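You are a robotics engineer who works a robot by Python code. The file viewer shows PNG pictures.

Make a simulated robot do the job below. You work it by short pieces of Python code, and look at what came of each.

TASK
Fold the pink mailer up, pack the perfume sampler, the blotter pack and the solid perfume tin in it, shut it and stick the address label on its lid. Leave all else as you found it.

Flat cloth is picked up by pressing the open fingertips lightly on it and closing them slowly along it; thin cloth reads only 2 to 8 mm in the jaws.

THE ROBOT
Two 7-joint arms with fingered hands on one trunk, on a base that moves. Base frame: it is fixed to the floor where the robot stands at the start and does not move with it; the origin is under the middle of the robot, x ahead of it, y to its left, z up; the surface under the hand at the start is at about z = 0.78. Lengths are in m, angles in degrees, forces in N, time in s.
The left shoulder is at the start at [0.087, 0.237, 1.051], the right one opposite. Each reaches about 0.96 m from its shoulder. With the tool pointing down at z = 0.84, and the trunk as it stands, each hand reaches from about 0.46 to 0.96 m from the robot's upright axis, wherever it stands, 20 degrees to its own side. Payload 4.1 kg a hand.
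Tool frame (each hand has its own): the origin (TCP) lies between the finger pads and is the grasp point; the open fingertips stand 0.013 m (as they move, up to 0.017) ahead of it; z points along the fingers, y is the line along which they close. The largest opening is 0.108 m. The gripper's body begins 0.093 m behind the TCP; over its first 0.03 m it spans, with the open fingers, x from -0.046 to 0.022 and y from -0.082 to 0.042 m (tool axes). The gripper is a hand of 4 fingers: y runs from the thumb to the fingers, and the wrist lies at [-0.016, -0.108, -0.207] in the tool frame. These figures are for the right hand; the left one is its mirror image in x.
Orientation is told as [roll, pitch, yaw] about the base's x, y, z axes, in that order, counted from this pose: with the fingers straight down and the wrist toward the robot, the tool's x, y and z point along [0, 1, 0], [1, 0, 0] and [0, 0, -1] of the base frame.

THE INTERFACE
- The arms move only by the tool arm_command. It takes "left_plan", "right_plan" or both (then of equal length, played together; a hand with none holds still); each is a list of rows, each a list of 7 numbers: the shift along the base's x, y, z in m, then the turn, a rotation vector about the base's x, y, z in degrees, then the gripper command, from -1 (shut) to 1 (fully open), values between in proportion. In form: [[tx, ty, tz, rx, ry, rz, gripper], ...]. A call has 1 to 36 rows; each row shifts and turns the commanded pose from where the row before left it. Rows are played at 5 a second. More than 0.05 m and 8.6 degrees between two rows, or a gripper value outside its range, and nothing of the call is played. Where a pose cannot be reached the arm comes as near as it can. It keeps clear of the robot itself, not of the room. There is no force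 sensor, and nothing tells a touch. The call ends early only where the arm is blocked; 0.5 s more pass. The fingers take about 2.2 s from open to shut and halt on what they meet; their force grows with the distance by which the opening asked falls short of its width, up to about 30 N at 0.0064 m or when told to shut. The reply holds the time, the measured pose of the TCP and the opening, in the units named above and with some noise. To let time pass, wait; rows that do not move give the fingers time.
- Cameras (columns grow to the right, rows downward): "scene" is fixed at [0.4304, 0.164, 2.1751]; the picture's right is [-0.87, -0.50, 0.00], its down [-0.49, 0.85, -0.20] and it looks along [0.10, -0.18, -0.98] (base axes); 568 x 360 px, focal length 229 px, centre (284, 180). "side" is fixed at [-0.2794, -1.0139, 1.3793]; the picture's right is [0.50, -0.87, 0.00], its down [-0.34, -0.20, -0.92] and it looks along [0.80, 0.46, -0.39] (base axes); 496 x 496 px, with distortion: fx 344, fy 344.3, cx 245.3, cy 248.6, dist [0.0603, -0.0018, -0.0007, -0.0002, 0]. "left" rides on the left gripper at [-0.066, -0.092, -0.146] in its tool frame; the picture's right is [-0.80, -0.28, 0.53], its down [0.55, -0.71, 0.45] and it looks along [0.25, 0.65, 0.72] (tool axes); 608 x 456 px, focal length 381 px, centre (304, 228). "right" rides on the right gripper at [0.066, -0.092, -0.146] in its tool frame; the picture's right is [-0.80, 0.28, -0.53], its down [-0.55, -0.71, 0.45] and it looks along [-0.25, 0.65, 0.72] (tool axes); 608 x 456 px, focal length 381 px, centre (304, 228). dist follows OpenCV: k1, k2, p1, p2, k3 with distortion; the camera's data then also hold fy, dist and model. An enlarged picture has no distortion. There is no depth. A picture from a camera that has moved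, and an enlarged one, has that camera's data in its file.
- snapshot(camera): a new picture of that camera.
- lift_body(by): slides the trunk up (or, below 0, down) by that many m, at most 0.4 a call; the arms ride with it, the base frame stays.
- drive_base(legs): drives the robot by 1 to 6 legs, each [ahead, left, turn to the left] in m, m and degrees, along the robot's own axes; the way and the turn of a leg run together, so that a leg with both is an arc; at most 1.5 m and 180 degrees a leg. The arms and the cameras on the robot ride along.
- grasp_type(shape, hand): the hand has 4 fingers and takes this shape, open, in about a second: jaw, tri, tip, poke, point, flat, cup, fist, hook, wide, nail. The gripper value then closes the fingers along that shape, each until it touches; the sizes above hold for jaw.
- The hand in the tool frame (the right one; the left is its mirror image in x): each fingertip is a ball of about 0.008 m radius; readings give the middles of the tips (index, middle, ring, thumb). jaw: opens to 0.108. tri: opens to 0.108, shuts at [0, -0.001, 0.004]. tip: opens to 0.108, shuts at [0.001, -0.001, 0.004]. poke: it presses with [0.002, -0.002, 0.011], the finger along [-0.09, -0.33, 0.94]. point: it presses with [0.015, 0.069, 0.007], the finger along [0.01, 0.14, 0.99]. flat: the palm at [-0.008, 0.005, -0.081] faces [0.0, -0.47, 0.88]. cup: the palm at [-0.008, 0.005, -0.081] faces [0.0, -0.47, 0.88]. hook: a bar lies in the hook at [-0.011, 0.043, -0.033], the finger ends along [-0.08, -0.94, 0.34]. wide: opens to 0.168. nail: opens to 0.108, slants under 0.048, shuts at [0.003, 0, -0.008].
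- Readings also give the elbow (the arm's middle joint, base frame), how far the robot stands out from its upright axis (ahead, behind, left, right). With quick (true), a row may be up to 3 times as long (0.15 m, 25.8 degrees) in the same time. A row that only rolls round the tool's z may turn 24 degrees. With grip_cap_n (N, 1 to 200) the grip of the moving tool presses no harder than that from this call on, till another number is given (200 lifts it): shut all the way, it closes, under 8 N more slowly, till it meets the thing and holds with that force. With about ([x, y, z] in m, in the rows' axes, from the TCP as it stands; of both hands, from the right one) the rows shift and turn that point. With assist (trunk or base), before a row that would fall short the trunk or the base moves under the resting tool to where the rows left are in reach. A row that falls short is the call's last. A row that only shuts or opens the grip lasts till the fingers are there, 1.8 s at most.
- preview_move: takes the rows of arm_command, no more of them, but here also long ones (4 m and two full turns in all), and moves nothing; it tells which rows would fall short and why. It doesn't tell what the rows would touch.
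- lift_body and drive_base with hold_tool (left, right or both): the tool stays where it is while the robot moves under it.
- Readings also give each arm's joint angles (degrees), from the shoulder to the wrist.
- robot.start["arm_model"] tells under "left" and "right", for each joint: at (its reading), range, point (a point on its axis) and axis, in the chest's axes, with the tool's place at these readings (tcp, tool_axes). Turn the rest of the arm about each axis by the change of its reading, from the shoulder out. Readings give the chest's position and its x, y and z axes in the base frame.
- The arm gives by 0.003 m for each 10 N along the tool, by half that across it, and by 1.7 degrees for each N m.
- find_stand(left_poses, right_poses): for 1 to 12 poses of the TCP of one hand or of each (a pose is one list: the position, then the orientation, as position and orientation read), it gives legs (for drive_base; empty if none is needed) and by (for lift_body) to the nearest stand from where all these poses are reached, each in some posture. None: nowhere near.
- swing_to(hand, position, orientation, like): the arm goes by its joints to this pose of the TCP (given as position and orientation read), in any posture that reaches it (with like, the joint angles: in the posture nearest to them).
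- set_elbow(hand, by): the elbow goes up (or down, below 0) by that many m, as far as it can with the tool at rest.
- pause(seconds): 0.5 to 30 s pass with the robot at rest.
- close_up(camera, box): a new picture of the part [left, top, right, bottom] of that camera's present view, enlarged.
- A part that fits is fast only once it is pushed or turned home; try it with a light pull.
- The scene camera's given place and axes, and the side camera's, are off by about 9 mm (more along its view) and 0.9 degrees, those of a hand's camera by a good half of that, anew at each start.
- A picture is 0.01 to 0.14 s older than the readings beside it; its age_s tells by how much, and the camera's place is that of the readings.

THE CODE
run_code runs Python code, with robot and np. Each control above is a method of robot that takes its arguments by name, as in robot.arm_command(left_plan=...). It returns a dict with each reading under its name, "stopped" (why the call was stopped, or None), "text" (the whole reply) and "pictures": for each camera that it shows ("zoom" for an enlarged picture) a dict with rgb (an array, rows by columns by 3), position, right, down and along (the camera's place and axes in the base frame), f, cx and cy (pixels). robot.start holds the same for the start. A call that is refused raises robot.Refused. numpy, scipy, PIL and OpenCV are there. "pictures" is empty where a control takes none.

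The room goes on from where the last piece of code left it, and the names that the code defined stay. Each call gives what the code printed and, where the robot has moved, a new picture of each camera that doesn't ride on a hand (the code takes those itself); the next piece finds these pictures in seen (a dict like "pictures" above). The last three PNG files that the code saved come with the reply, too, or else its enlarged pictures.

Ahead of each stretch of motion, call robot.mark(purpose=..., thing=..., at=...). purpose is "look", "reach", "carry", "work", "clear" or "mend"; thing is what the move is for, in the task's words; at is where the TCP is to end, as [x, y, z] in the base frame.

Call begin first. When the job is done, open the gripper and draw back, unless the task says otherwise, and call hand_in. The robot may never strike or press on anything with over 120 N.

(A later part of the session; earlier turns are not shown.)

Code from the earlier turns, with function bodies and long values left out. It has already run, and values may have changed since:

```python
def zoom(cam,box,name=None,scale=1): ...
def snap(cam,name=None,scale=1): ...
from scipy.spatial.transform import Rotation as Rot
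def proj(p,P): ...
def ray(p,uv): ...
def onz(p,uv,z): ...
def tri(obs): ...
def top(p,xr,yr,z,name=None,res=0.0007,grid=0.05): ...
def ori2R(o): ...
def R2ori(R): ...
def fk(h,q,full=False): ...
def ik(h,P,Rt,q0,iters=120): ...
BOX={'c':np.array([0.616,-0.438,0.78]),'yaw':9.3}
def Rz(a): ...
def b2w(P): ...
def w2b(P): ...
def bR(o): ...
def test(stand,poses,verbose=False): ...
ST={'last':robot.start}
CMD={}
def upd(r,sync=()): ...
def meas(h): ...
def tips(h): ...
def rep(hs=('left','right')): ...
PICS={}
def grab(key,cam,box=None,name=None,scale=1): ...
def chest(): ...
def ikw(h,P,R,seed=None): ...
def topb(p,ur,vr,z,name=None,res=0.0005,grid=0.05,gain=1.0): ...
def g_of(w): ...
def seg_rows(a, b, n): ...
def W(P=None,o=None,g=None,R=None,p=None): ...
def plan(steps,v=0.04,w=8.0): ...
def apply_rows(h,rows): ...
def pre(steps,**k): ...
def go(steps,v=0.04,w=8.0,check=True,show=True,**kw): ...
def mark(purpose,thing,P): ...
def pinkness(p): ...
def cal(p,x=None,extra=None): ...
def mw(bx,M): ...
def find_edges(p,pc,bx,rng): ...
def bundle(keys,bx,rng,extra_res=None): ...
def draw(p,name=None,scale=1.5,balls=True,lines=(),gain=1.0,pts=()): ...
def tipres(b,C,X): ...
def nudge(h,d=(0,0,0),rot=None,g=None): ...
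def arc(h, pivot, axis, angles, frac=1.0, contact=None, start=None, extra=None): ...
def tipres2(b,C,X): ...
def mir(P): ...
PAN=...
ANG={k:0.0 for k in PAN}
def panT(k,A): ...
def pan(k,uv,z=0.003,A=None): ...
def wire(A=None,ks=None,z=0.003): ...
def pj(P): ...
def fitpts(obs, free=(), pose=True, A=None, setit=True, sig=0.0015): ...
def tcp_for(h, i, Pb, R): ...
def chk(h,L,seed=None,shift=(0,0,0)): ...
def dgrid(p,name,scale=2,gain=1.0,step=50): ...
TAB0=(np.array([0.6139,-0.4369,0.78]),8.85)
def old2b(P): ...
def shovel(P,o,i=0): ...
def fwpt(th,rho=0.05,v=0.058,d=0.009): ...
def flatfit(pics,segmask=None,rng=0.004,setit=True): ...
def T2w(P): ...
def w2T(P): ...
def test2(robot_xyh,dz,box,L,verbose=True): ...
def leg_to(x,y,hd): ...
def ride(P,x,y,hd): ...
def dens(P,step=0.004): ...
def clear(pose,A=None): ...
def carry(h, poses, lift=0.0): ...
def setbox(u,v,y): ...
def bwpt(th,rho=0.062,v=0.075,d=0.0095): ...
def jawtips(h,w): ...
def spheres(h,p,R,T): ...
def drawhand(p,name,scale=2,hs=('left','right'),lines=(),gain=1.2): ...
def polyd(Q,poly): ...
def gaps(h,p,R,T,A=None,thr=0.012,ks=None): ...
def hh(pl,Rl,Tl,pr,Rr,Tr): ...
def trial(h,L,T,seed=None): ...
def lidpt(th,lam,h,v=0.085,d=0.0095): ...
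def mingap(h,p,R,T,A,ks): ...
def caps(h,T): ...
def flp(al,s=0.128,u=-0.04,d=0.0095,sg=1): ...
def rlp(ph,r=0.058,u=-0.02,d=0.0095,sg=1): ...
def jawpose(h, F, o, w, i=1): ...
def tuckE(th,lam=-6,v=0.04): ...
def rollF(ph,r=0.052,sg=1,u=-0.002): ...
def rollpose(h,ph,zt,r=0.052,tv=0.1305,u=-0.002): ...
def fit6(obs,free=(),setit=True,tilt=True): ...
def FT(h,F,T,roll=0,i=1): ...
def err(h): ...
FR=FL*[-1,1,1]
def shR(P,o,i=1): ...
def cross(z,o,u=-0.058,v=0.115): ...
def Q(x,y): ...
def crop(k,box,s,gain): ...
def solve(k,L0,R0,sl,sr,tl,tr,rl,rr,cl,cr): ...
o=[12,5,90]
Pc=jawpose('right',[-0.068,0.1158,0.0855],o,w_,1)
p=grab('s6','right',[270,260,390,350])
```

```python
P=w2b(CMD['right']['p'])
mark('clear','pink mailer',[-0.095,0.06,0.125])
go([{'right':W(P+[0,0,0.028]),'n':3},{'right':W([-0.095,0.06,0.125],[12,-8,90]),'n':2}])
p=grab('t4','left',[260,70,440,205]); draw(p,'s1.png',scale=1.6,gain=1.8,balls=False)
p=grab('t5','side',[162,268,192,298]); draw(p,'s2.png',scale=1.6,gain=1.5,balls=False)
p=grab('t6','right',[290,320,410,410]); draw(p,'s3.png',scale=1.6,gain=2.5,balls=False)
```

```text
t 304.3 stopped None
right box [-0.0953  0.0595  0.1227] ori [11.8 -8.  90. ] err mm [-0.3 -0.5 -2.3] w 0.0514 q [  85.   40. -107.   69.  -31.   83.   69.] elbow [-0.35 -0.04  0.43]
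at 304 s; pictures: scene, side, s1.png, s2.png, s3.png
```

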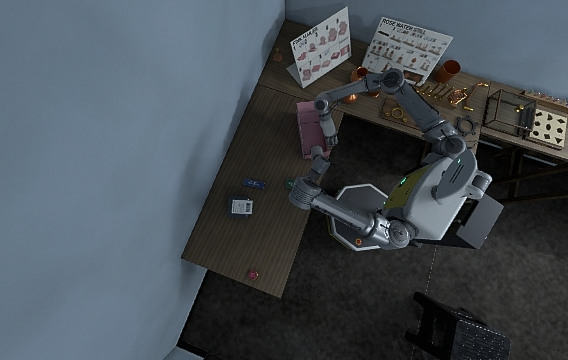

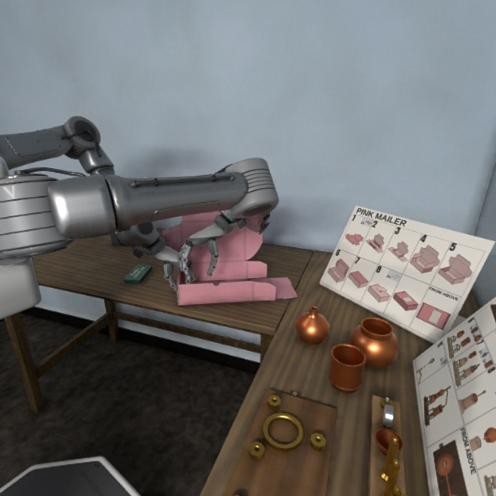

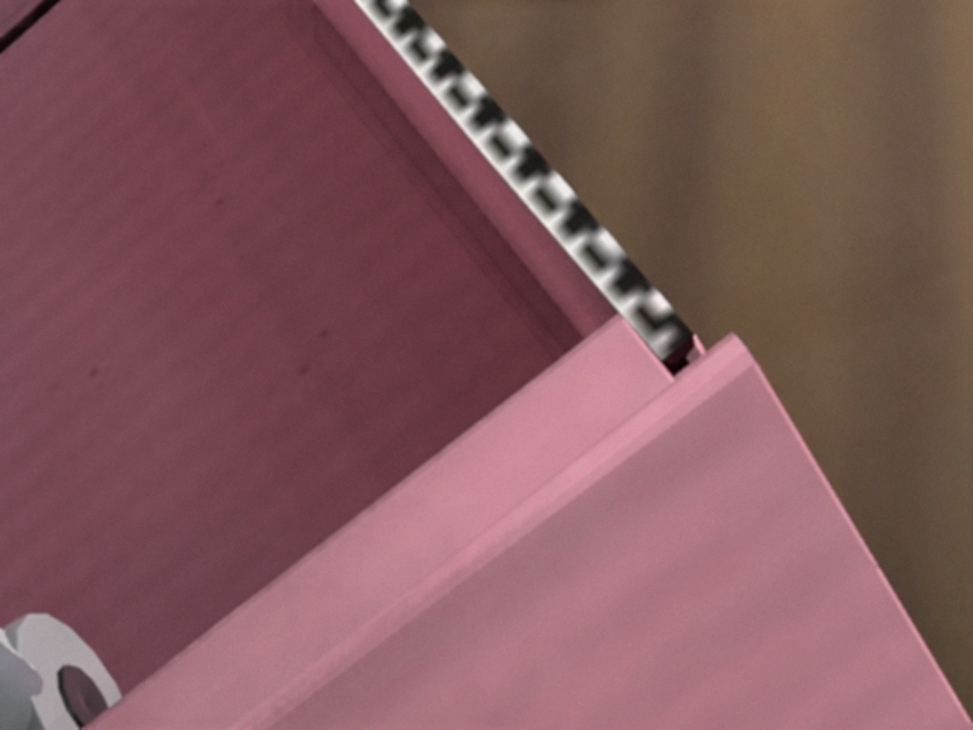

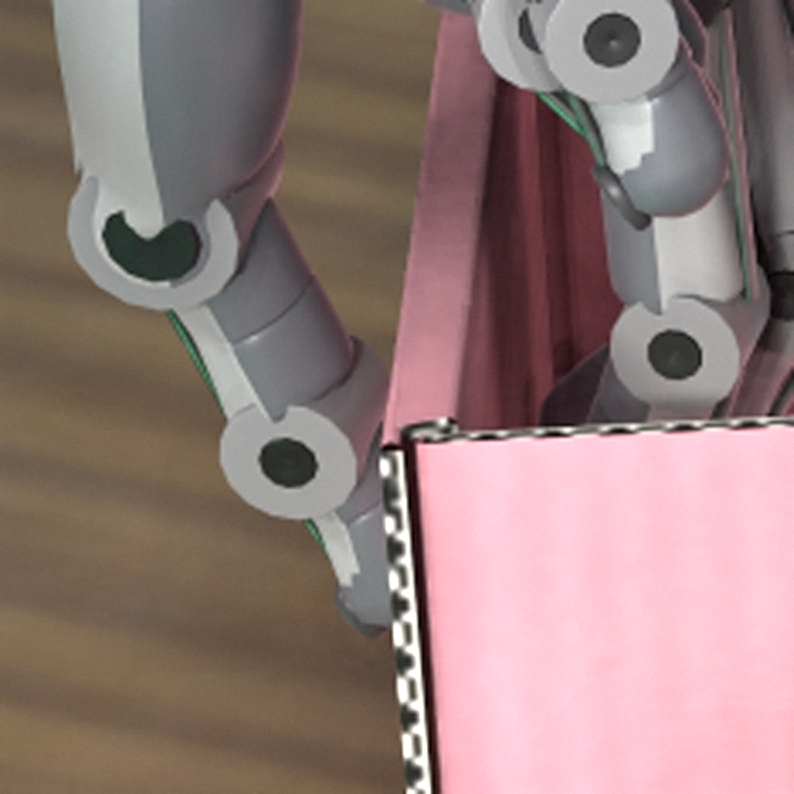

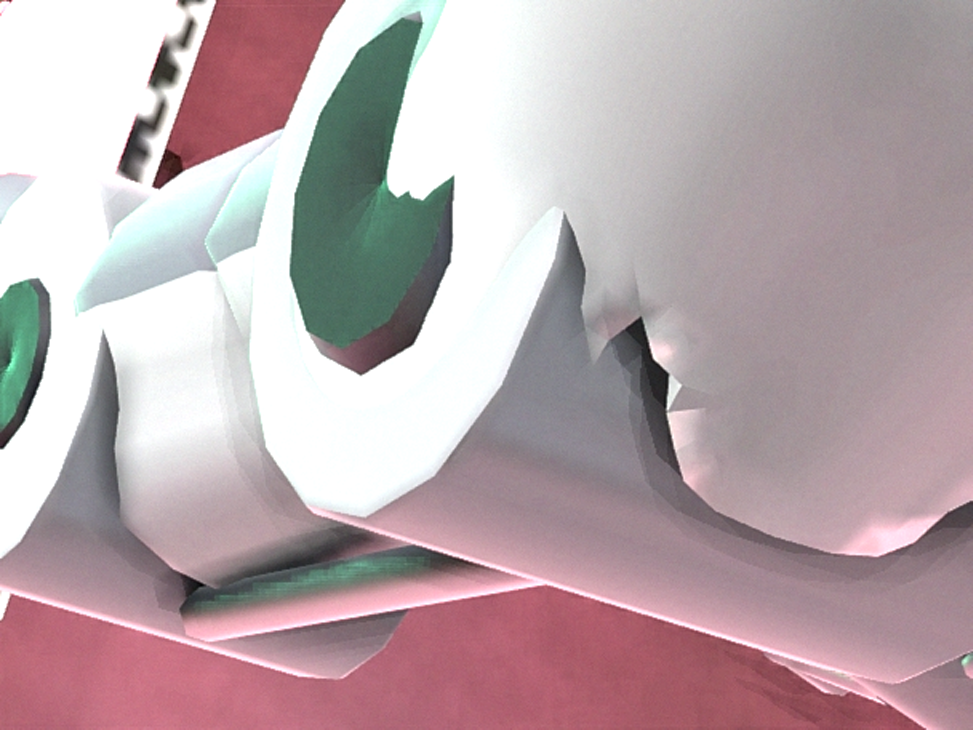

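```python
mark('work','pink mailer',w2b(CMD['left']['p']))
go([{'left':W(g=g_of(0.026)),'n':1}])
print([w2b(t) for t in tips('left')])
p=grab('u1','left'); draw(p,'s1.png',scale=1.6,gain=1.5,balls=False)
p=grab('u2','side',[160,262,196,298]); draw(p,'s2.png',scale=1.8,gain=1.5,balls=False)
p=grab('u3','right'); draw(p,'s3.png',scale=1.6,gain=1.8,balls=False)
```

```text
t 305.7 stopped None
left box [-0.0008  0.1205  0.0202] ori [  0.2  -0.5 -96.3] err mm [-0.2  1.   0.3] w 0.0268 q [  97.   34. -135.  107.   -7.  -25.  125.] elbow [0.17 0.4  0.49]
[array([-0.0115,  0.1016,  0.0174]), array([0.0069, 0.098 , 0.0166]), array([0.0242, 0.0952, 0.0205]), array([0.0037, 0.1416, 0.0165])]
at 306 s; pictures: scene, side, s1.png, s2.png, s3.png
```

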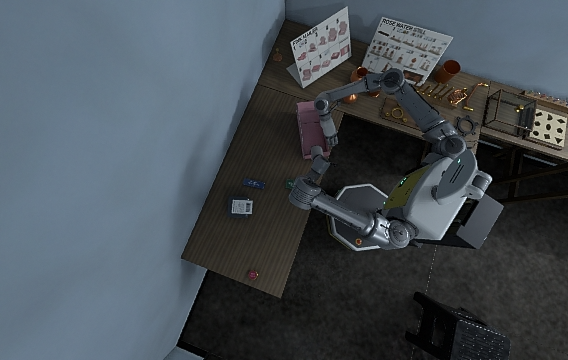

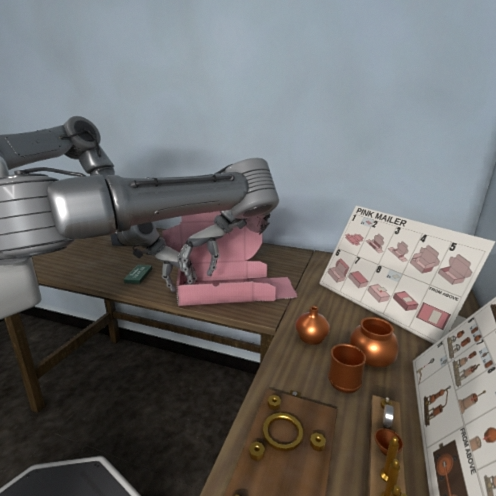

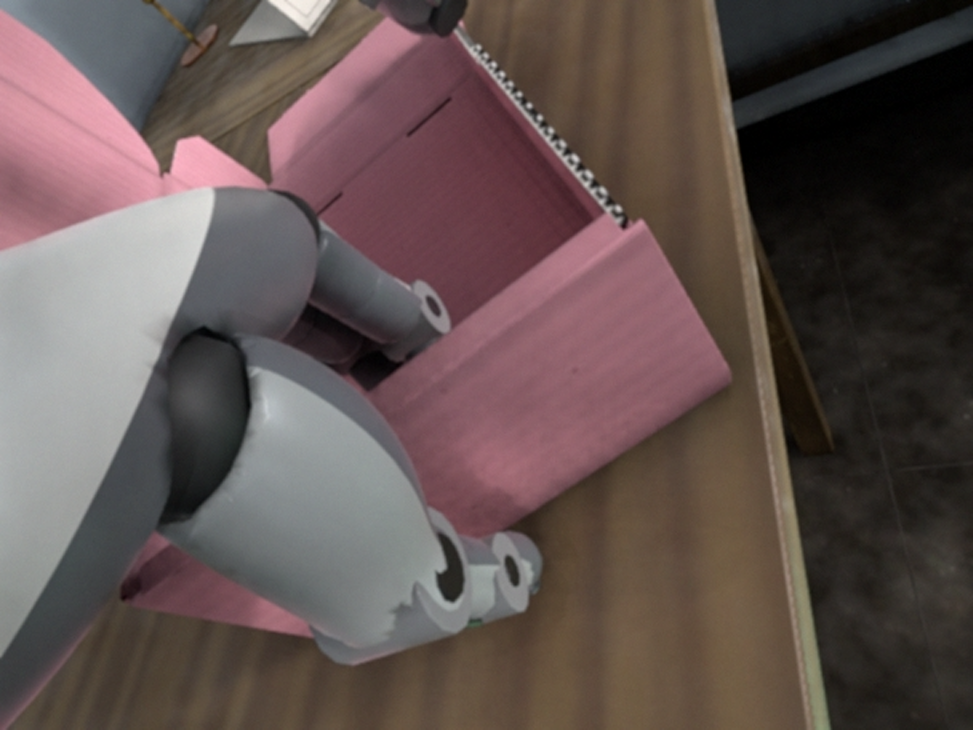

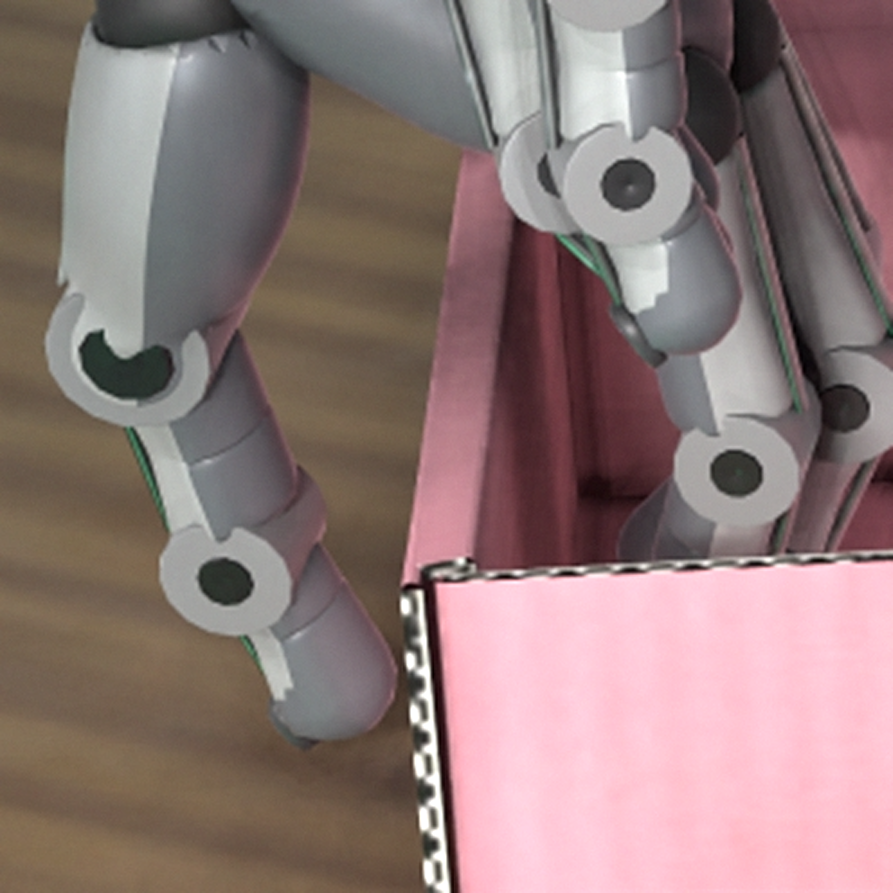

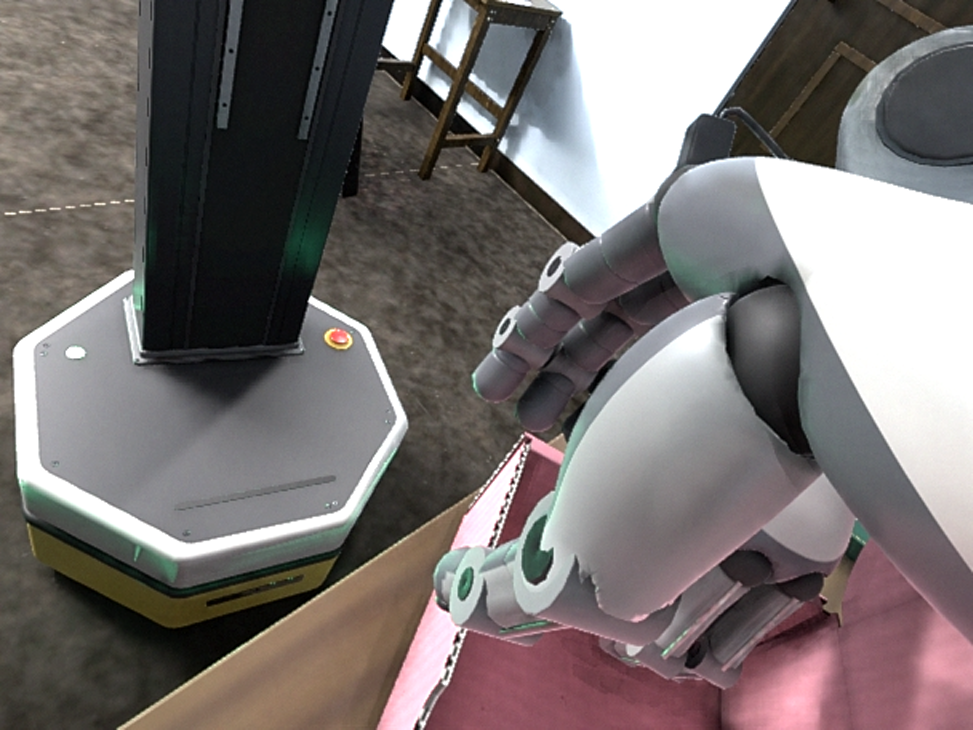

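```python
ANG.update(front=90,back=88,lid=2,spineL=82,inL=98)
p=grab('v1','side',[160,200,300,320]); draw(p,'s1.png',scale=2,gain=1.2,balls=False,lines=wire(ANG,['front','back','lid','sideL','sideR','inR','beR','feR']))
p=grab('v2','scene',[260,85,380,175]); draw(p,'s2.png',scale=2,gain=1.6,balls=False,lines=wire(ANG,['front','back','lid','tuck','sideL','sideR','inR','dustL','dustR']))
```

```text
at 306 s; pictures: s1.png, s2.png
```

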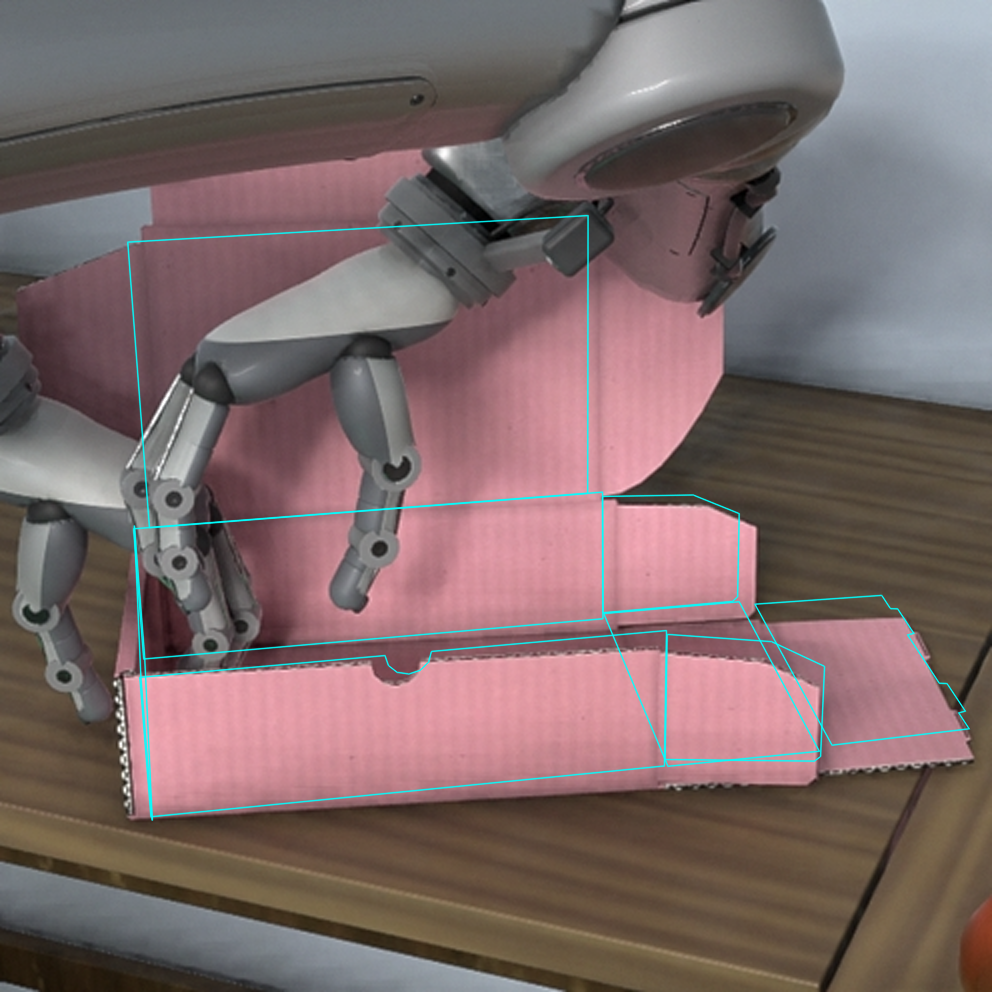

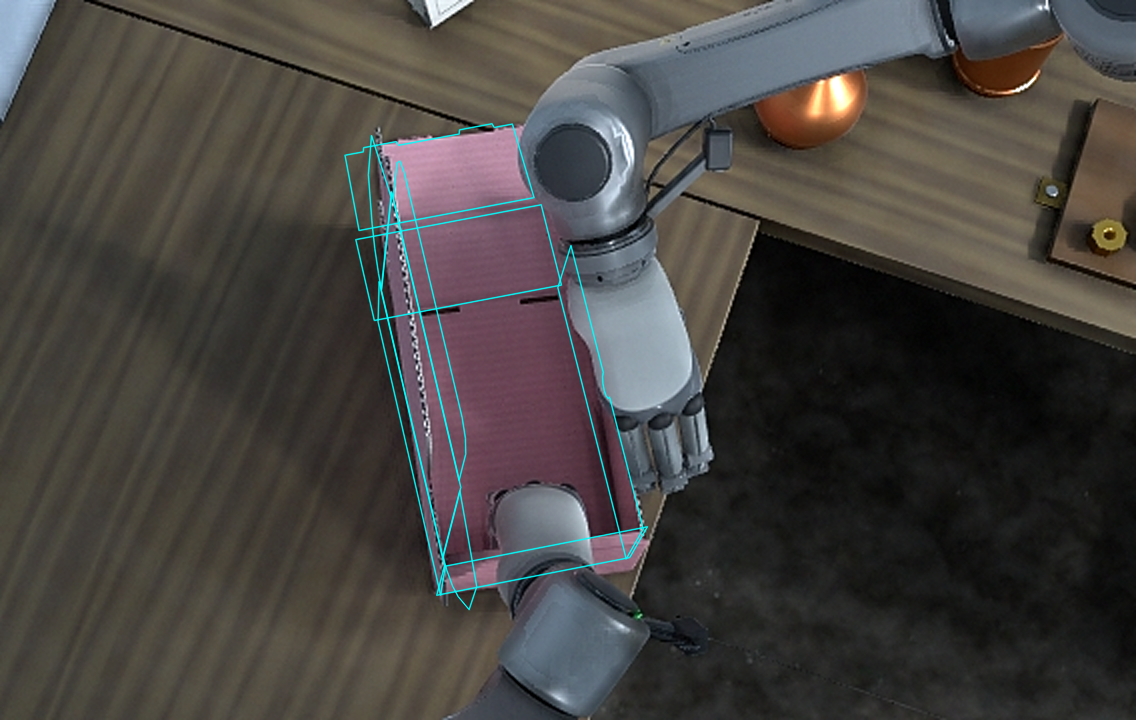

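```python
obs=[('v1','floor',(-0.0785,0.120),0.0,(132,819),2),('v1','front',(-0.1488,0.0105),0.0,(372,664),2),('v1','front',(-0.1488,-0.0105),0.0,(420,662),2),
('v1','inR',(0.0716,-0.2703),0.003,(898,617),2),('v1','inR',(-0.0716,-0.2703),0.003,(972,760),2),('v1','beR',(0.131,-0.1918),0.003,(756,526),2),('v1','lid',(0.2993,0.1112),0.003,(143,227),2),('v1','dustL',(0.2705,0.1732),0.003,(18,289),2),
('v2','floor',(-0.041,-0.1133),0.003,(539,300),2),('v2','dustR',(0.2705,-0.1732),0.0015,(378,128),2),('u1','sideL',(-0.0785,0.1935),0.0,(645,223),1.6),('u1','sideL',(-0.0785,0.12),0.0,(731,380),1.6),('u1','sideL',(0.0785,0.1935),0.0,(130,603),1.6)]
fit6(obs,('front','back','lid'),tilt=False)
print(w2T(BOX['c']),BOX['yaw']-TAB0[1]); rep()
b0=np.r_[w2T(BOX['c'])[:2],BOX['yaw']-TAB0[1]]; b1=np.array([-0.058,0.115,-30])
poses=[b0+(b1-b0)*np.array(f) for f in ((0.2,0.15,0.08),(0.5,0.42,0.33),(0.8,0.72,0.66),(1,1,1))]
sv=dict(BOX)
for ps in poses:
    setbox(*ps); C=np.array([w2T(b2w(x))[:2] for x in pan('inR',PAN['inR'][3])]); print(np.round(ps,3),'flask gap',np.linalg.norm(C-[-0.175,-0.311],axis=1).min().round(3)-0.047)
setbox(*b1); Rstand=W([-0.10,-0.25,0.17],[0,0,70]); BOX.update(sv)
print('right standby T',w2T(Rstand['p']),'now',w2T(CMD['right']['p']))
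S=carry('left',poses); S[0]['right']={'p':T2w([-0.21,0.0,0.16]),'R':Rot.from_rotvec([0,0,-25],degrees=True).as_matrix()@CMD['right']['R']}; S[1]['right']=Rstand
pre(S,v=0.03,w=6)
```

```text
shift mm [-7.7  1.2  0. ] yaw -4.33 roll 0.00 pitch -0.00 {'front': 92.2, 'back': 83.7, 'lid': 1.7} rms 1.3 max 3.1 at 3
[-0.0497  0.0328  0.    ] 28.26757617004929
t 305.7 stopped None
left box [-0.0021  0.1195  0.0202] ori [  0.2  -0.5 -92. ] err mm [-0.3  1.   0.3] w 0.0268 q [  97.   34. -135.  107.   -7.  -25.  125.] elbow [0.14 0.41 0.49]
right box [-0.0918  0.0514  0.1226] ori [11.8 -8.  94.3] err mm [-0.4 -0.6 -2.4] w 0.0514 q [  85.   40. -107.   68.  -31.   83.   69.] elbow [-0.34 -0.07  0.43]
[-0.051  0.045 23.606] flask gap 0.138
[-0.054  0.067  9.039] flask gap 0.09100000000000001
[ -0.056   0.092 -10.189] flask gap 0.09799999999999999
[ -0.058   0.115 -30.   ] flask gap 0.117
right standby T [-0.2696 -0.0515  0.17  ] now [-0.1548  0.0353  0.125 ]
24 rows; every row is in reach
at 306 s; pictures: scene, side
```

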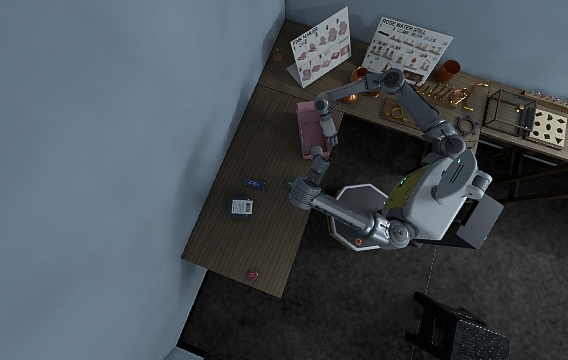

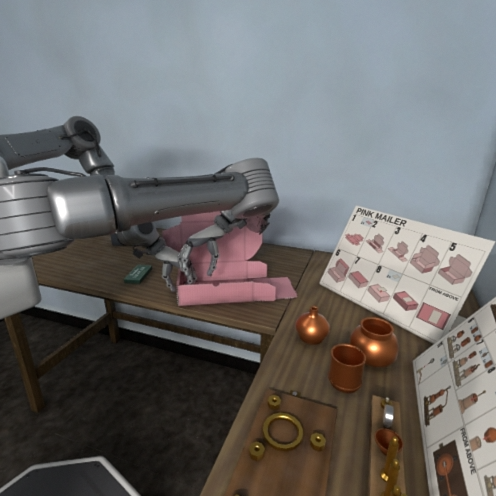

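```python
S=carry('left',poses)
S0=[{'left':W(g=-1),'right':{'p':T2w([-0.22,0.0,0.16]),'R':Rot.from_rotvec([0,0,-25],degrees=True).as_matrix()@CMD['right']['R']},'n':5}]
S[0]['right']={'p':T2w([-0.255,-0.035,0.17]),'R':Rot.from_rotvec([0,0,-50],degrees=True).as_matrix()@CMD['right']['R']}; S[1]['right']=Rstand
robot.mark(purpose='carry',thing='pink mailer',at=[float(x) for x in S[-1]['left']['p']])
go(S0+S,v=0.03,w=6,grip_cap_n=20)
setbox(*b1)
p=grab('w1','side',[130,190,290,350]); draw(p,'s1.png',scale=2,gain=1.2,balls=False,lines=wire(ANG,['front','back','lid','sideL','sideR','inR','beR','feR']))
p=grab('w2','scene',[260,110,380,200]); draw(p,'s2.png',scale=2,gain=1.6,balls=False,lines=wire(ANG,['front','back','lid','tuck','sideL','sideR','inR','dustL','dustR']))
p=grab('w3','left'); draw(p,'s3.png',scale=1.6,gain=1.5,balls=False,lines=wire(ANG,['front','sideL','sideR','inR']))
```

```text
t 312.0 stopped None
left box [0.1314 0.1407 0.0215] ori [   0.2   -0.4 -150.2] err mm [-0.1  0.6  1.6] w 0.0007 q [  80.   42. -113.   66.  -22.   50.   74.] elbow [0.18 0.48 0.4 ]
right box [-0.234   0.0287  0.1686] ori [ 0.1 -0.2 12. ] err mm [-0.3 -1.2 -1.4] w 0.0514 q [ 114.   81. -142.  124.  -64.    9.  153.] elbow [-0.59 -0.06  0.59]
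at 312 s; pictures: scene, side, s1.png, s2.png, s3.png
```

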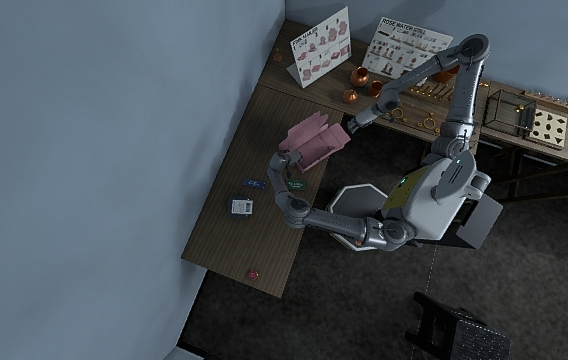

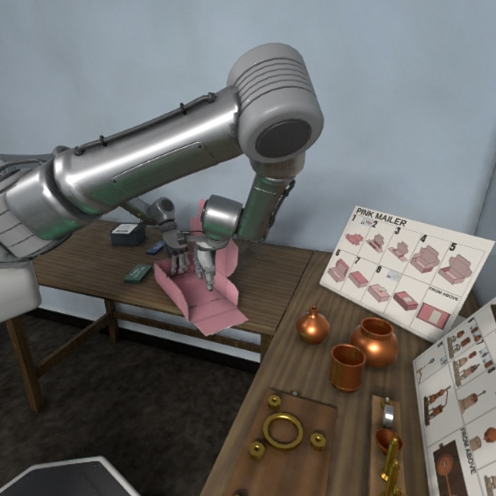

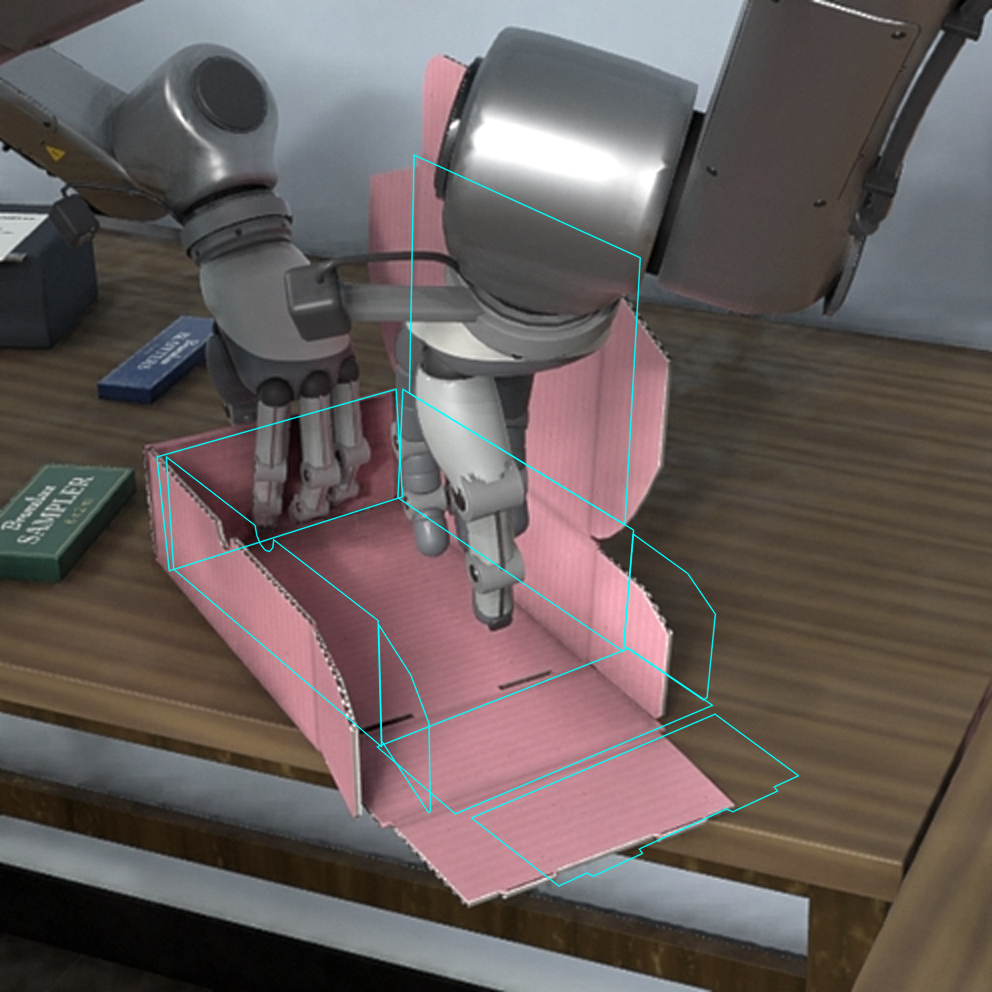

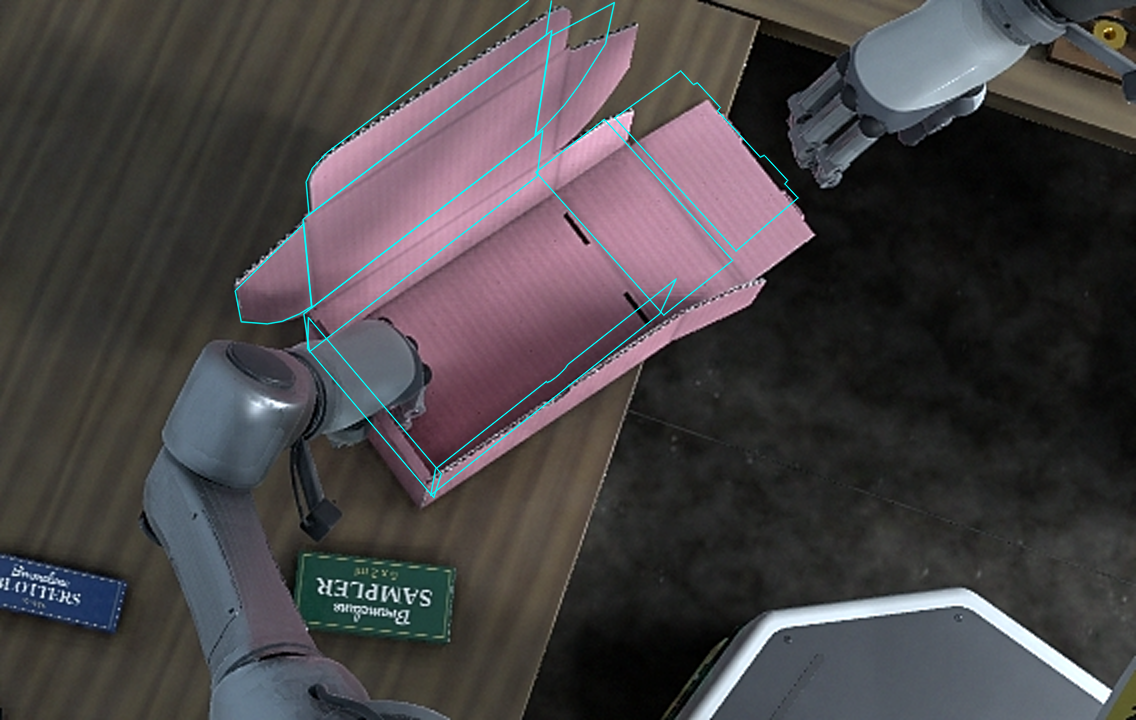

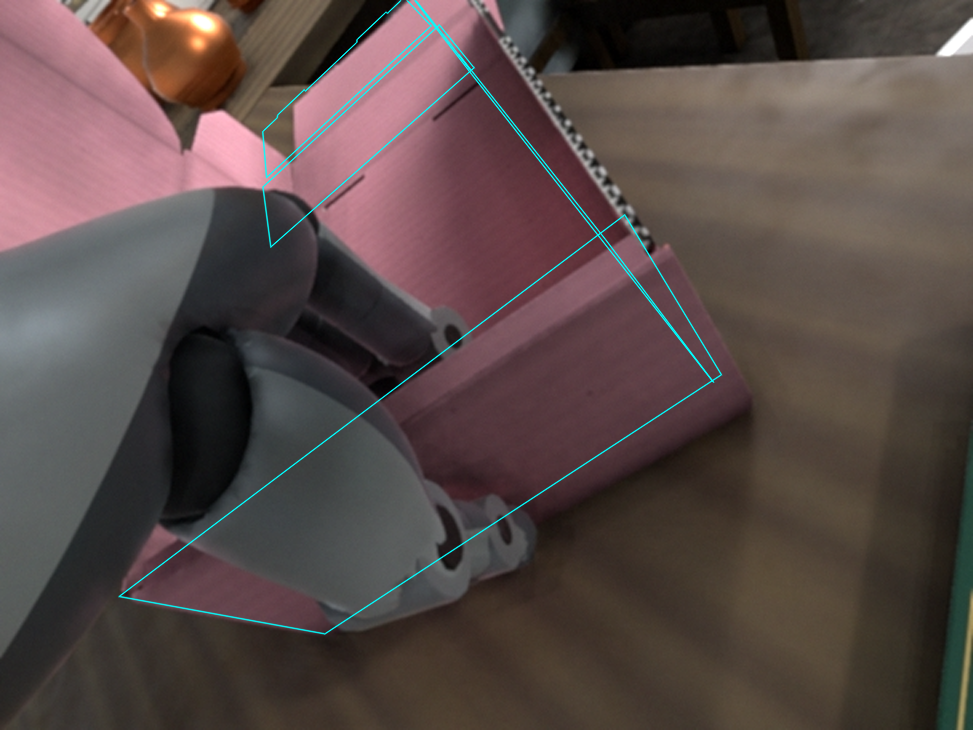

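```python
obs=[('w1','inR',(0.0716,-0.2703),0.003,(734,804),2),('w1','inR',(-0.0716,-0.2703),0.003,(467,902),2),('w1','floor',(0.041,-0.1133),0.003,(525,680),2),('w1','sideL',(-0.0785,0.1935),0.0015,(147,447),2),
('w1','beR',(0.131,-0.1918),0.0015,(669,633),2),('w1','feR',(-0.131,-0.1918),0.0015,(357,729),2),('w1','dustR',(0.2705,-0.1732),0.0015,(668,355),2),
('w2','inR',(0.0716,-0.2703),0.003,(707,99),2),('w2','inR',(-0.0716,-0.2703),0.003,(815,235),2),('w2','floor',(0.041,-0.1133),0.003,(577,228),2),('w2','sideL',(-0.0785,0.12),0.0,(424,508),2),('w2','dustR',(0.2705,-0.1732),0.0015,(637,24),2),('w2','dustL',(0.2705,0.1732),0.0015,(234,287),2),('w2','feR',(-0.131,-0.1918),0.0015,(765,281),2),('w2','beR',(0.131,-0.1918),0.0015,(632,111),2),
('w3','sideL',(-0.0785,0.1935),0.0,(672,248),1.6),('w3','sideL',(-0.0785,0.12),0.0,(752,404),1.6)]
fit6(obs,('back','lid','feR','beR'),tilt=False)
print(w2T(BOX['c']),BOX['yaw']-TAB0[1]); rep()
draw(PICS['w1'],'s1.png',scale=2,gain=1.2,balls=True,lines=wire(ANG,['floor','front','back','lid','sideL','sideR','inR','beR','feR']))
def earF(which,a,r=0.055,z=0.03,d=0.0095):
    s=1 if which=='b' else -1; a=np.radians(a)
    return np.array([s*(0.077-r*np.sin(a)+d*np.cos(a)),-0.1165-r*np.cos(a)-d*np.sin(a),z])
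for x in((-0.077,-0.12),(0.077,-0.12),(-0.0716,-0.27),(0.0716,-0.27),(0,-0.27)): print(x,w2T(b2w([*x,0])))
```

```text
shift mm [-12.3   5.6   0. ] yaw -4.82 roll -0.00 pitch 0.00 {'back': 85.0, 'lid': -0.5, 'feR': -10.5, 'beR': -1.1} rms 2.2 max 5.3 at 1
[-0.0658  0.126   0.    ] -34.818852617008034
t 312.0 stopped None
left box [0.0004 0.1136 0.0215] ori [  0.2  -0.4 -87.1] err mm [-0.5  0.2  1.6] w 0.0007 q [  80.   42. -113.   66.  -22.   50.   74.] elbow [-0.28  0.31  0.4 ]
right box [-0.065  -0.2629  0.1686] ori [ 0.1 -0.2 75.1] err mm [ 0.9 -0.8 -1.4] w 0.0514 q [ 114.   81. -142.  124.  -64.    9.  153.] elbow [-0.15 -0.62  0.59]
(-0.077, -0.12) [-0.1975  0.0715  0.    ]
(0.077, -0.12) [-0.0711 -0.0165  0.    ]
(-0.0716, -0.27) [-0.2787 -0.0548  0.    ]
(0.0716, -0.27) [-0.1612 -0.1365  0.    ]
(0, -0.27) [-0.22   -0.0956  0.    ]
at 312 s; pictures: s1.png
```

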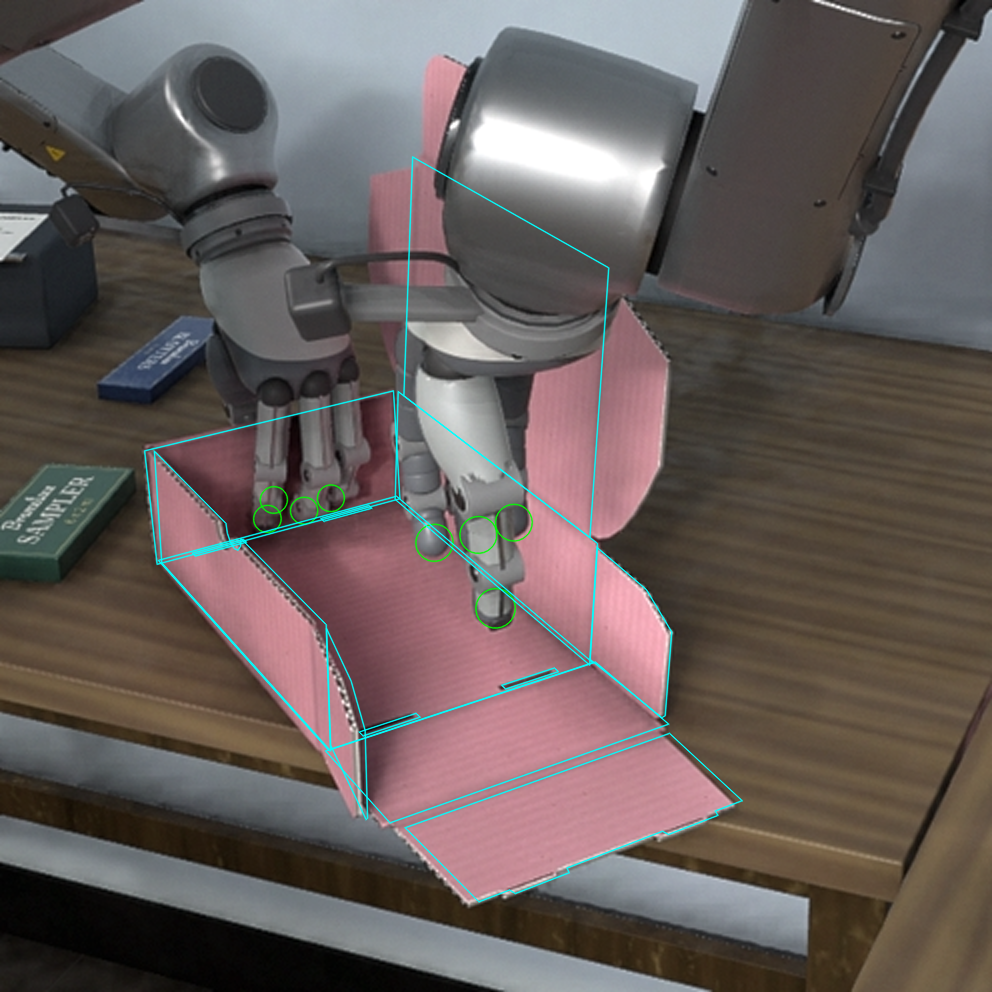

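```python
ANG['front']=90
def earpose(which,a,o,i,r=0.055,z=0.028):
    k='beR' if which=='b' else 'feR'; s=1 if which=='b' else -1; ar=np.radians(a)
    n=np.array([s*np.cos(ar),-np.sin(ar),0]); P=shR(earF(which,a,r,z),o,i)+n*0.04
    for _ in range(8):
        g=mingap('right',b2w(P),bR(o),FR,{k:a},[k]); P=P-n*g
    return P
LB=[]
for a,o,i,r in ((-12,[0,7,90],0,0.05),(0,[0,7,90],0,0.052),(25,[0,7,90],0,0.055),(50,[0,7,90],0,0.058),(75,[0,7,85],1,0.05),(100,[0,7,75],1,0.052),(120,[0,7,65],1,0.055),(138,[0,7,60],1,0.055)):
    LB.append((earpose('b',a,o,i,r),o,{'beR':a}))
trial('right',LB,FR)
print()
LF=[]
for a,o,i,r in ((-22,[0,7,50],1,0.052),(-10,[0,7,50],1,0.052),(20,[0,7,50],1,0.052),(50,[0,10,55],1,0.052),(80,[0,15,65],1,0.052),(110,[0,25,75],1,0.055),(138,[0,35,85],1,0.055)):
    LF.append((earpose('f',a,o,i,r),o,{'feR':a,'beR':77}))
trial('right',LF,FR)
print()
trial('left',[([0,0.115,0.1],[0,0,-87],{}),([-0.008,0.045,0.06],[0,-3,-87],{}),([-0.008,0.04,0.012],[0,-3,-87],{})],jawtips('left',0))
```

```text
[ 0.119 -0.264  0.018] [ 0  7 90] q [ 62  61 -86  73 -57  45 113] mg 59 el [-0.08 -0.57  0.36] {'beR': 'f0 0', 'TABLE': 'f1 16'}
[ 0.104 -0.271  0.018] [ 0  7 90] q [ 60  63 -82  76 -61  45 115] mg 56 el [-0.09 -0.58  0.36] {'beR': 'f0 0', 'TABLE': 'f1 16'}
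[ 0.077 -0.274  0.018] [ 0  7 90] q [ 59  66 -83  82 -63  43 119] mg 52 el [-0.09 -0.6   0.37] {'beR': 'f0 -0', 'TABLE': 'f1 16'}
[ 0.053 -0.266  0.018] [ 0  7 90] q [ 60  67 -85  87 -66  40 124] mg 48 el [-0.09 -0.6   0.37] {'beR': 'f0 0', 'TABLE': 'f1 16'}
[ 0.011 -0.254  0.022] [ 0  7 85] q [ 66  69 -94  97 -73  31 140] mg 32 el [-0.09 -0.61  0.4 ] {'beR': 'f1 -0'}
[-0.016 -0.227  0.022] [ 0  7 75] q [  28   52  -33  104 -112   67  161] mg 10 el [-0.17 -0.61  0.21] {'beR': 'f1 0'}
[-0.034 -0.198  0.022] [ 0  7 65] q [  16   24   -6  110 -137   93  158] mg 14 el [-0.25 -0.5   0.08] {'beR': 'f1 -0'}
[-0.034 -0.176  0.022] [ 0  7 60] q [  16   19   -5  111 -144   96  160] mg 11 el [-0.26 -0.46  0.07] {'beR': 'f1 0'}

[-0.205 -0.235  0.022] [ 0  7 50] q [ 38  63 -92 143   5 -75  74] mg 1 !! el [-0.15 -0.64  0.27] {'feR': 'f2 0'}
[-0.192 -0.245  0.022] [ 0  7 50] q [ 32  65 -84 143   8 -73  68] mg 1 !! el [-0.17 -0.65  0.26] {'feR': 'f2 0'}
[-0.151 -0.25   0.022] [ 0  7 50] q [ 35  68 -81 143  15 -66  66] mg 1 !! el [-0.17 -0.66  0.29] {'feR': 'f1 -0'}
[-0.119 -0.246  0.028] [ 0 10 55] q [ 40  68 -78 143  28 -63  57] mg 1 el [-0.15 -0.65  0.31] {'feR': 'f1 -0'}
[-0.086 -0.236  0.038] [ 0 15 65] q [ 47  66 -75 137  46 -63  40] mg 6 el [-0.12 -0.63  0.32] {'feR': 'f1 -0'}
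[-0.059 -0.217  0.058] [ 0 25 75] q [ 61  60 -78 129  65 -69  28] mg 14 el [-0.08 -0.57  0.36] {'feR': 'f0 -0', 'beR': 'f2 -2'}
[-0.042 -0.195  0.077] [ 0 35 85] q [ 74  53 -86 122  77 -73  19] mg 22 el [-0.04 -0.5   0.4 ] {'feR': 'f0 -0'}

[0.    0.115 0.1  ] [  0   0 -87] q [ 72  46 -84  66 -49  64  93] mg 51 el [-0.3   0.33  0.37] {'spineL': 'f1 11', 'inL': 'f1 11'}
[-0.008  0.045  0.06 ] [  0  -3 -87] q [ 67  41 -80  69 -55  59  98] mg 56 el [-0.29  0.31  0.33] {}
[-0.008  0.04   0.012] [  0  -3 -87] q [ 63  37 -78  64 -58  58  95] mg 56 el [-0.29  0.3   0.29] {'floor': 'f0 -3', 'TABLE': 'f0 0'}
at 312 s; pictures: none, as the robot has not moved
```

```python
bx=np.r_[w2T(BOX['c'])[:2],BOX['yaw']-TAB0[1]]
LS=[(shR([-0.035,-0.25,-0.022],[0,-20,60]),[0,-20,60]),(shR(flp(30,0.125,-0.03,sg=-1),[0,-20,65]),[0,-20,65]),(shR(flp(90,0.10,-0.01,sg=-1),[0,-20,85]),[0,-20,85]),(shR([0,-0.07,0.07],[0,15,90]),[0,15,90])]
LR=[rollpose('right',ph,zt)[:2] for ph,zt in((60,0.05),(110,0.04),(150,0.025),(178,0.02))]
print([(np.round(P,3),np.round(o)) for P,o in LR])
ALL=[('left',[-0.008,0.04,0.012],[0,-3,-87]),('left',[-0.077,-0.083,0.09],[-12,5,-90])]+[('right',LB[i][0],LB[i][1]) for i in(0,3,7)]+[('right',LF[i][0],LF[i][1]) for i in(0,3,6)]+[('right',P,o) for P,o in LS+LR]
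X,Y,H=ST['last']['robot x, y, heading']; print(X,Y,H,chest()[0])
import itertools
res=[]
for dx,dy,dh in itertools.product((0,-0.08,-0.16),(-0.08,0,0.08,0.16),(0,-15,15)):
    d=Rz(H)@np.array([dx,dy,0]); s=test2((X+d[0],Y+d[1],H+dh),0.15,bx,ALL,False); print(dx,dy,dh,s)
```

```text
[(array([-0.012, -0.106,  0.085]), array([  0., -50.,  90.])), (array([-0.012, -0.098,  0.059]), array([  0., -24.,  90.])), (array([-0.012, -0.105,  0.035]), array([  0., -12.,  90.])), (array([-0.012, -0.116,  0.025]), array([ 0., -6., 90.]))]
-0.0732 -0.2492 -7.7 [-0.0673 -0.251   1.1898]
0 -0.08 0  43   38   47   33   21    1!   4   28   24   14   17   25   34   29   31   31 
0 -0.08 -15  43   25   51   47   32    5   13   42   26   17   28   39   39   42   44   45 
0 -0.08 15  38   39   35   23   11    1!   1!  15   24   15   12   13   25   20   21   21 
0 0 0  46   44   50   35   18    1!   2   23   26   17   19   23   34   28   29   29 
0 0 -15  43   30   49   49   29    1   11   37   27   18   30   36   41   41   42   42 
0 0 15  34   33   39   26    9    1!   1!  11   28   19   13   12   28   18   19   19 
0 0.08 0  48   42   49   40   18    1!   3   21   30   20   26   23   38   30   30   30 
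0 0.08 -15  46   37   45   50   29    1!  12   34   30   23   35   36   43   42   42   42 
0 0.08 15  25   22   47   32   11    1!   1   11   24   18   21   14   34   22   21   20 
0 0.16 0  38   30   45   49   21    1!   7   22   36   30   35   27   39   35   34   33 
0 0.16 -15  52   48   40   46   31    2   15   35   39   33   44   39   38   47   46   45 
0 0.16 15  13    8   48   42   15    4   12   13   22   13   30   19   37   28   26   25 
-0.08 -0.08 0  36   37   50   51   35    6   15   41   30   21   31   42   43   45   47   48 
-0.08 -0.08 -15  41   41   37   48   46   15   26   38   35   27   44   45   31   40   39   38 
-0.08 -0.08 15  10!  32   54   38   23    1!   6   30   28   19   22   28   39   33   34   34 
-0.08 0 0  39   38   47   53   32    3   14   40   31   23   34   40   45   44   45   45 
-0.08 0 -15  44   42   37   48   45   12   24   40   36   29   46   48   34   44   45   46 
-0.08 0 15   6!  22   52   42   22    1!   6   27   32   23   25   27   39   33   33   33 
-0.08 0.08 0  37   35   44   49   32    2   15   38   35   26   40   40   45   47   47   46 
-0.08 0.08 -15  46   43   23!  45   45   11   25   40   40   35   52   46   38   48   50   52 
-0.08 0.08 15  14!   3   47   48   23    1!   8   26   37   29   33   29   44   36   35   35 
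-0.08 0.16 0  23   22   38   45   35    5   19   39   46   37   47   44   36   50   51   50 
-0.08 0.16 -15  48   42   23!  40   47   13   28   40   50   45   45   45   35   47   50   50 
-0.08 0.16 15   7!   3!  41   48   26    7   14   28   42   35   42   34   36   43   41   40 
-0.16 -0.08 0   7!  29   24   50   51   17   29   39   39   31   48   48   37   49   49   50 
-0.16 -0.08 -15  32   35   20!  27   38   28   42   26   47   41   46   33   23   28   26   26 
-0.16 -0.08 15  26!  16!  49   54   38    7   18   41   35   26   36   46   47   50   51   52 
-0.16 0 0  30!  29   10!  47   49   14   27   39   40   33   51   47   41   53   55   56 
-0.16 0 -15  35   36    8!  23!  46   24   40   36   49   43   49   41   27   33   33   33 
-0.16 0 15  19!   9!  45   52   36    5   18   41   38   29   40   45   49   50   51   51 
-0.16 0.08 0  24!  16!  20!  43   49   14   28   39   45   39   52   46   40   52   54   53 
-0.16 0.08 -15  37   36   10!  30!  52   24   40   37   55   50   48   42   31   37   38   38 
-0.16 0.08 15  12!   2!  40   47   37    7   20   42   43   35   48   47   40   54   53   53 
-0.16 0.16 0  17!   9!  22!  37   52   16   32   39   55   50   43   44   32   44   47   48 
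-0.16 0.16 -15  27!  34   12!  20!  56   26   44   37   62   59   40   39   25!  38   39   40 
-0.16 0.16 15   5!   1!   6!  41   41   12   24   42   53   47   43   48   32   46   51   52
at 312 s; pictures: none, as the robot has not moved
```

```python
oL=[0,-3,-87]
mark('reach','pink mailer',[-0.008,0.04,0.045])
go([{'left':W(g=g_of(0.035)),'n':1}],grip_cap_n=200,show=False)
go([{'left':W([0,0.1145,0.098],oL),'v':0.03},{'left':W([-0.004,0.075,0.102],oL),'n':1},{'left':W([-0.008,0.045,0.085],oL,g=-1),'n':1},{'left':W([-0.008,0.04,0.045],oL),'n':2}])
d=Rz(H)@np.array([-0.08,0,0]); 
mark('reach','pink mailer',[-0.008,0.04,0.045])
r=upd(robot.drive_base(legs=[leg_to(X+d[0],Y+d[1],H-15)],hold_tool='both'),('left','right')); print(r['stopped'],r['robot x, y, heading']); rep()
r=upd(robot.grasp_type(shape='flat',hand='right')); CMD['right']['g']=1.0; print(np.array(r['right_fingertips']))
p=grab('x1','side',[130,190,290,350]); draw(p,'s1.png',scale=2,gain=1.2,balls=True,lines=wire(ANG,['front','back','lid','sideL','sideR','inR','beR','feR']))
p=grab('x2','scene',[260,110,380,200]); draw(p,'s2.png',scale=2,gain=1.6,balls=False,lines=wire(ANG,['front','back','lid','tuck','sideL','sideR','inR','dustL','dustR']))
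p=grab('x3','right'); draw(p,'s3.png',scale=1.6,gain=1.3,balls=False,lines=wire(ANG,['floor','front','sideL','sideR','inR','beR','feR']))
```

```text
t 315.5 stopped None
left box [-0.0077  0.0406  0.0458] ori [ -0.1  -3.3 -86.7] err mm [0.3 0.6 0.8] w 0.0135 q [  82.   41. -111.   74.  -23.   43.   81.] elbow [-0.26  0.3   0.41]
None [-0.155, -0.2362, -22.5]
t 319.1 stopped None
left box [-0.0083  0.0435  0.0447] ori [  0.1  -3.3 -86.6] err mm [0. 0. 0.] w 0.0001 q [  76.   56. -109.   70.  -20.   48.   76.] elbow [-0.28  0.27  0.41]
right box [-0.0657 -0.2602  0.1693] ori [ 0.2  0.1 75.2] err mm [0. 0. 0.] w 0.0514 q [ 100.   57. -116.  101.  -45.   22.  137.] elbow [-0.22 -0.63  0.54]
[[ 0.0131  0.101  -0.0225]
 [-0.0116  0.1132 -0.0201]
 [-0.0355  0.1011 -0.0211]
 [ 0.0134  0.0508 -0.0283]]
at 320 s; pictures: scene, side, s1.png, s2.png, s3.png
```

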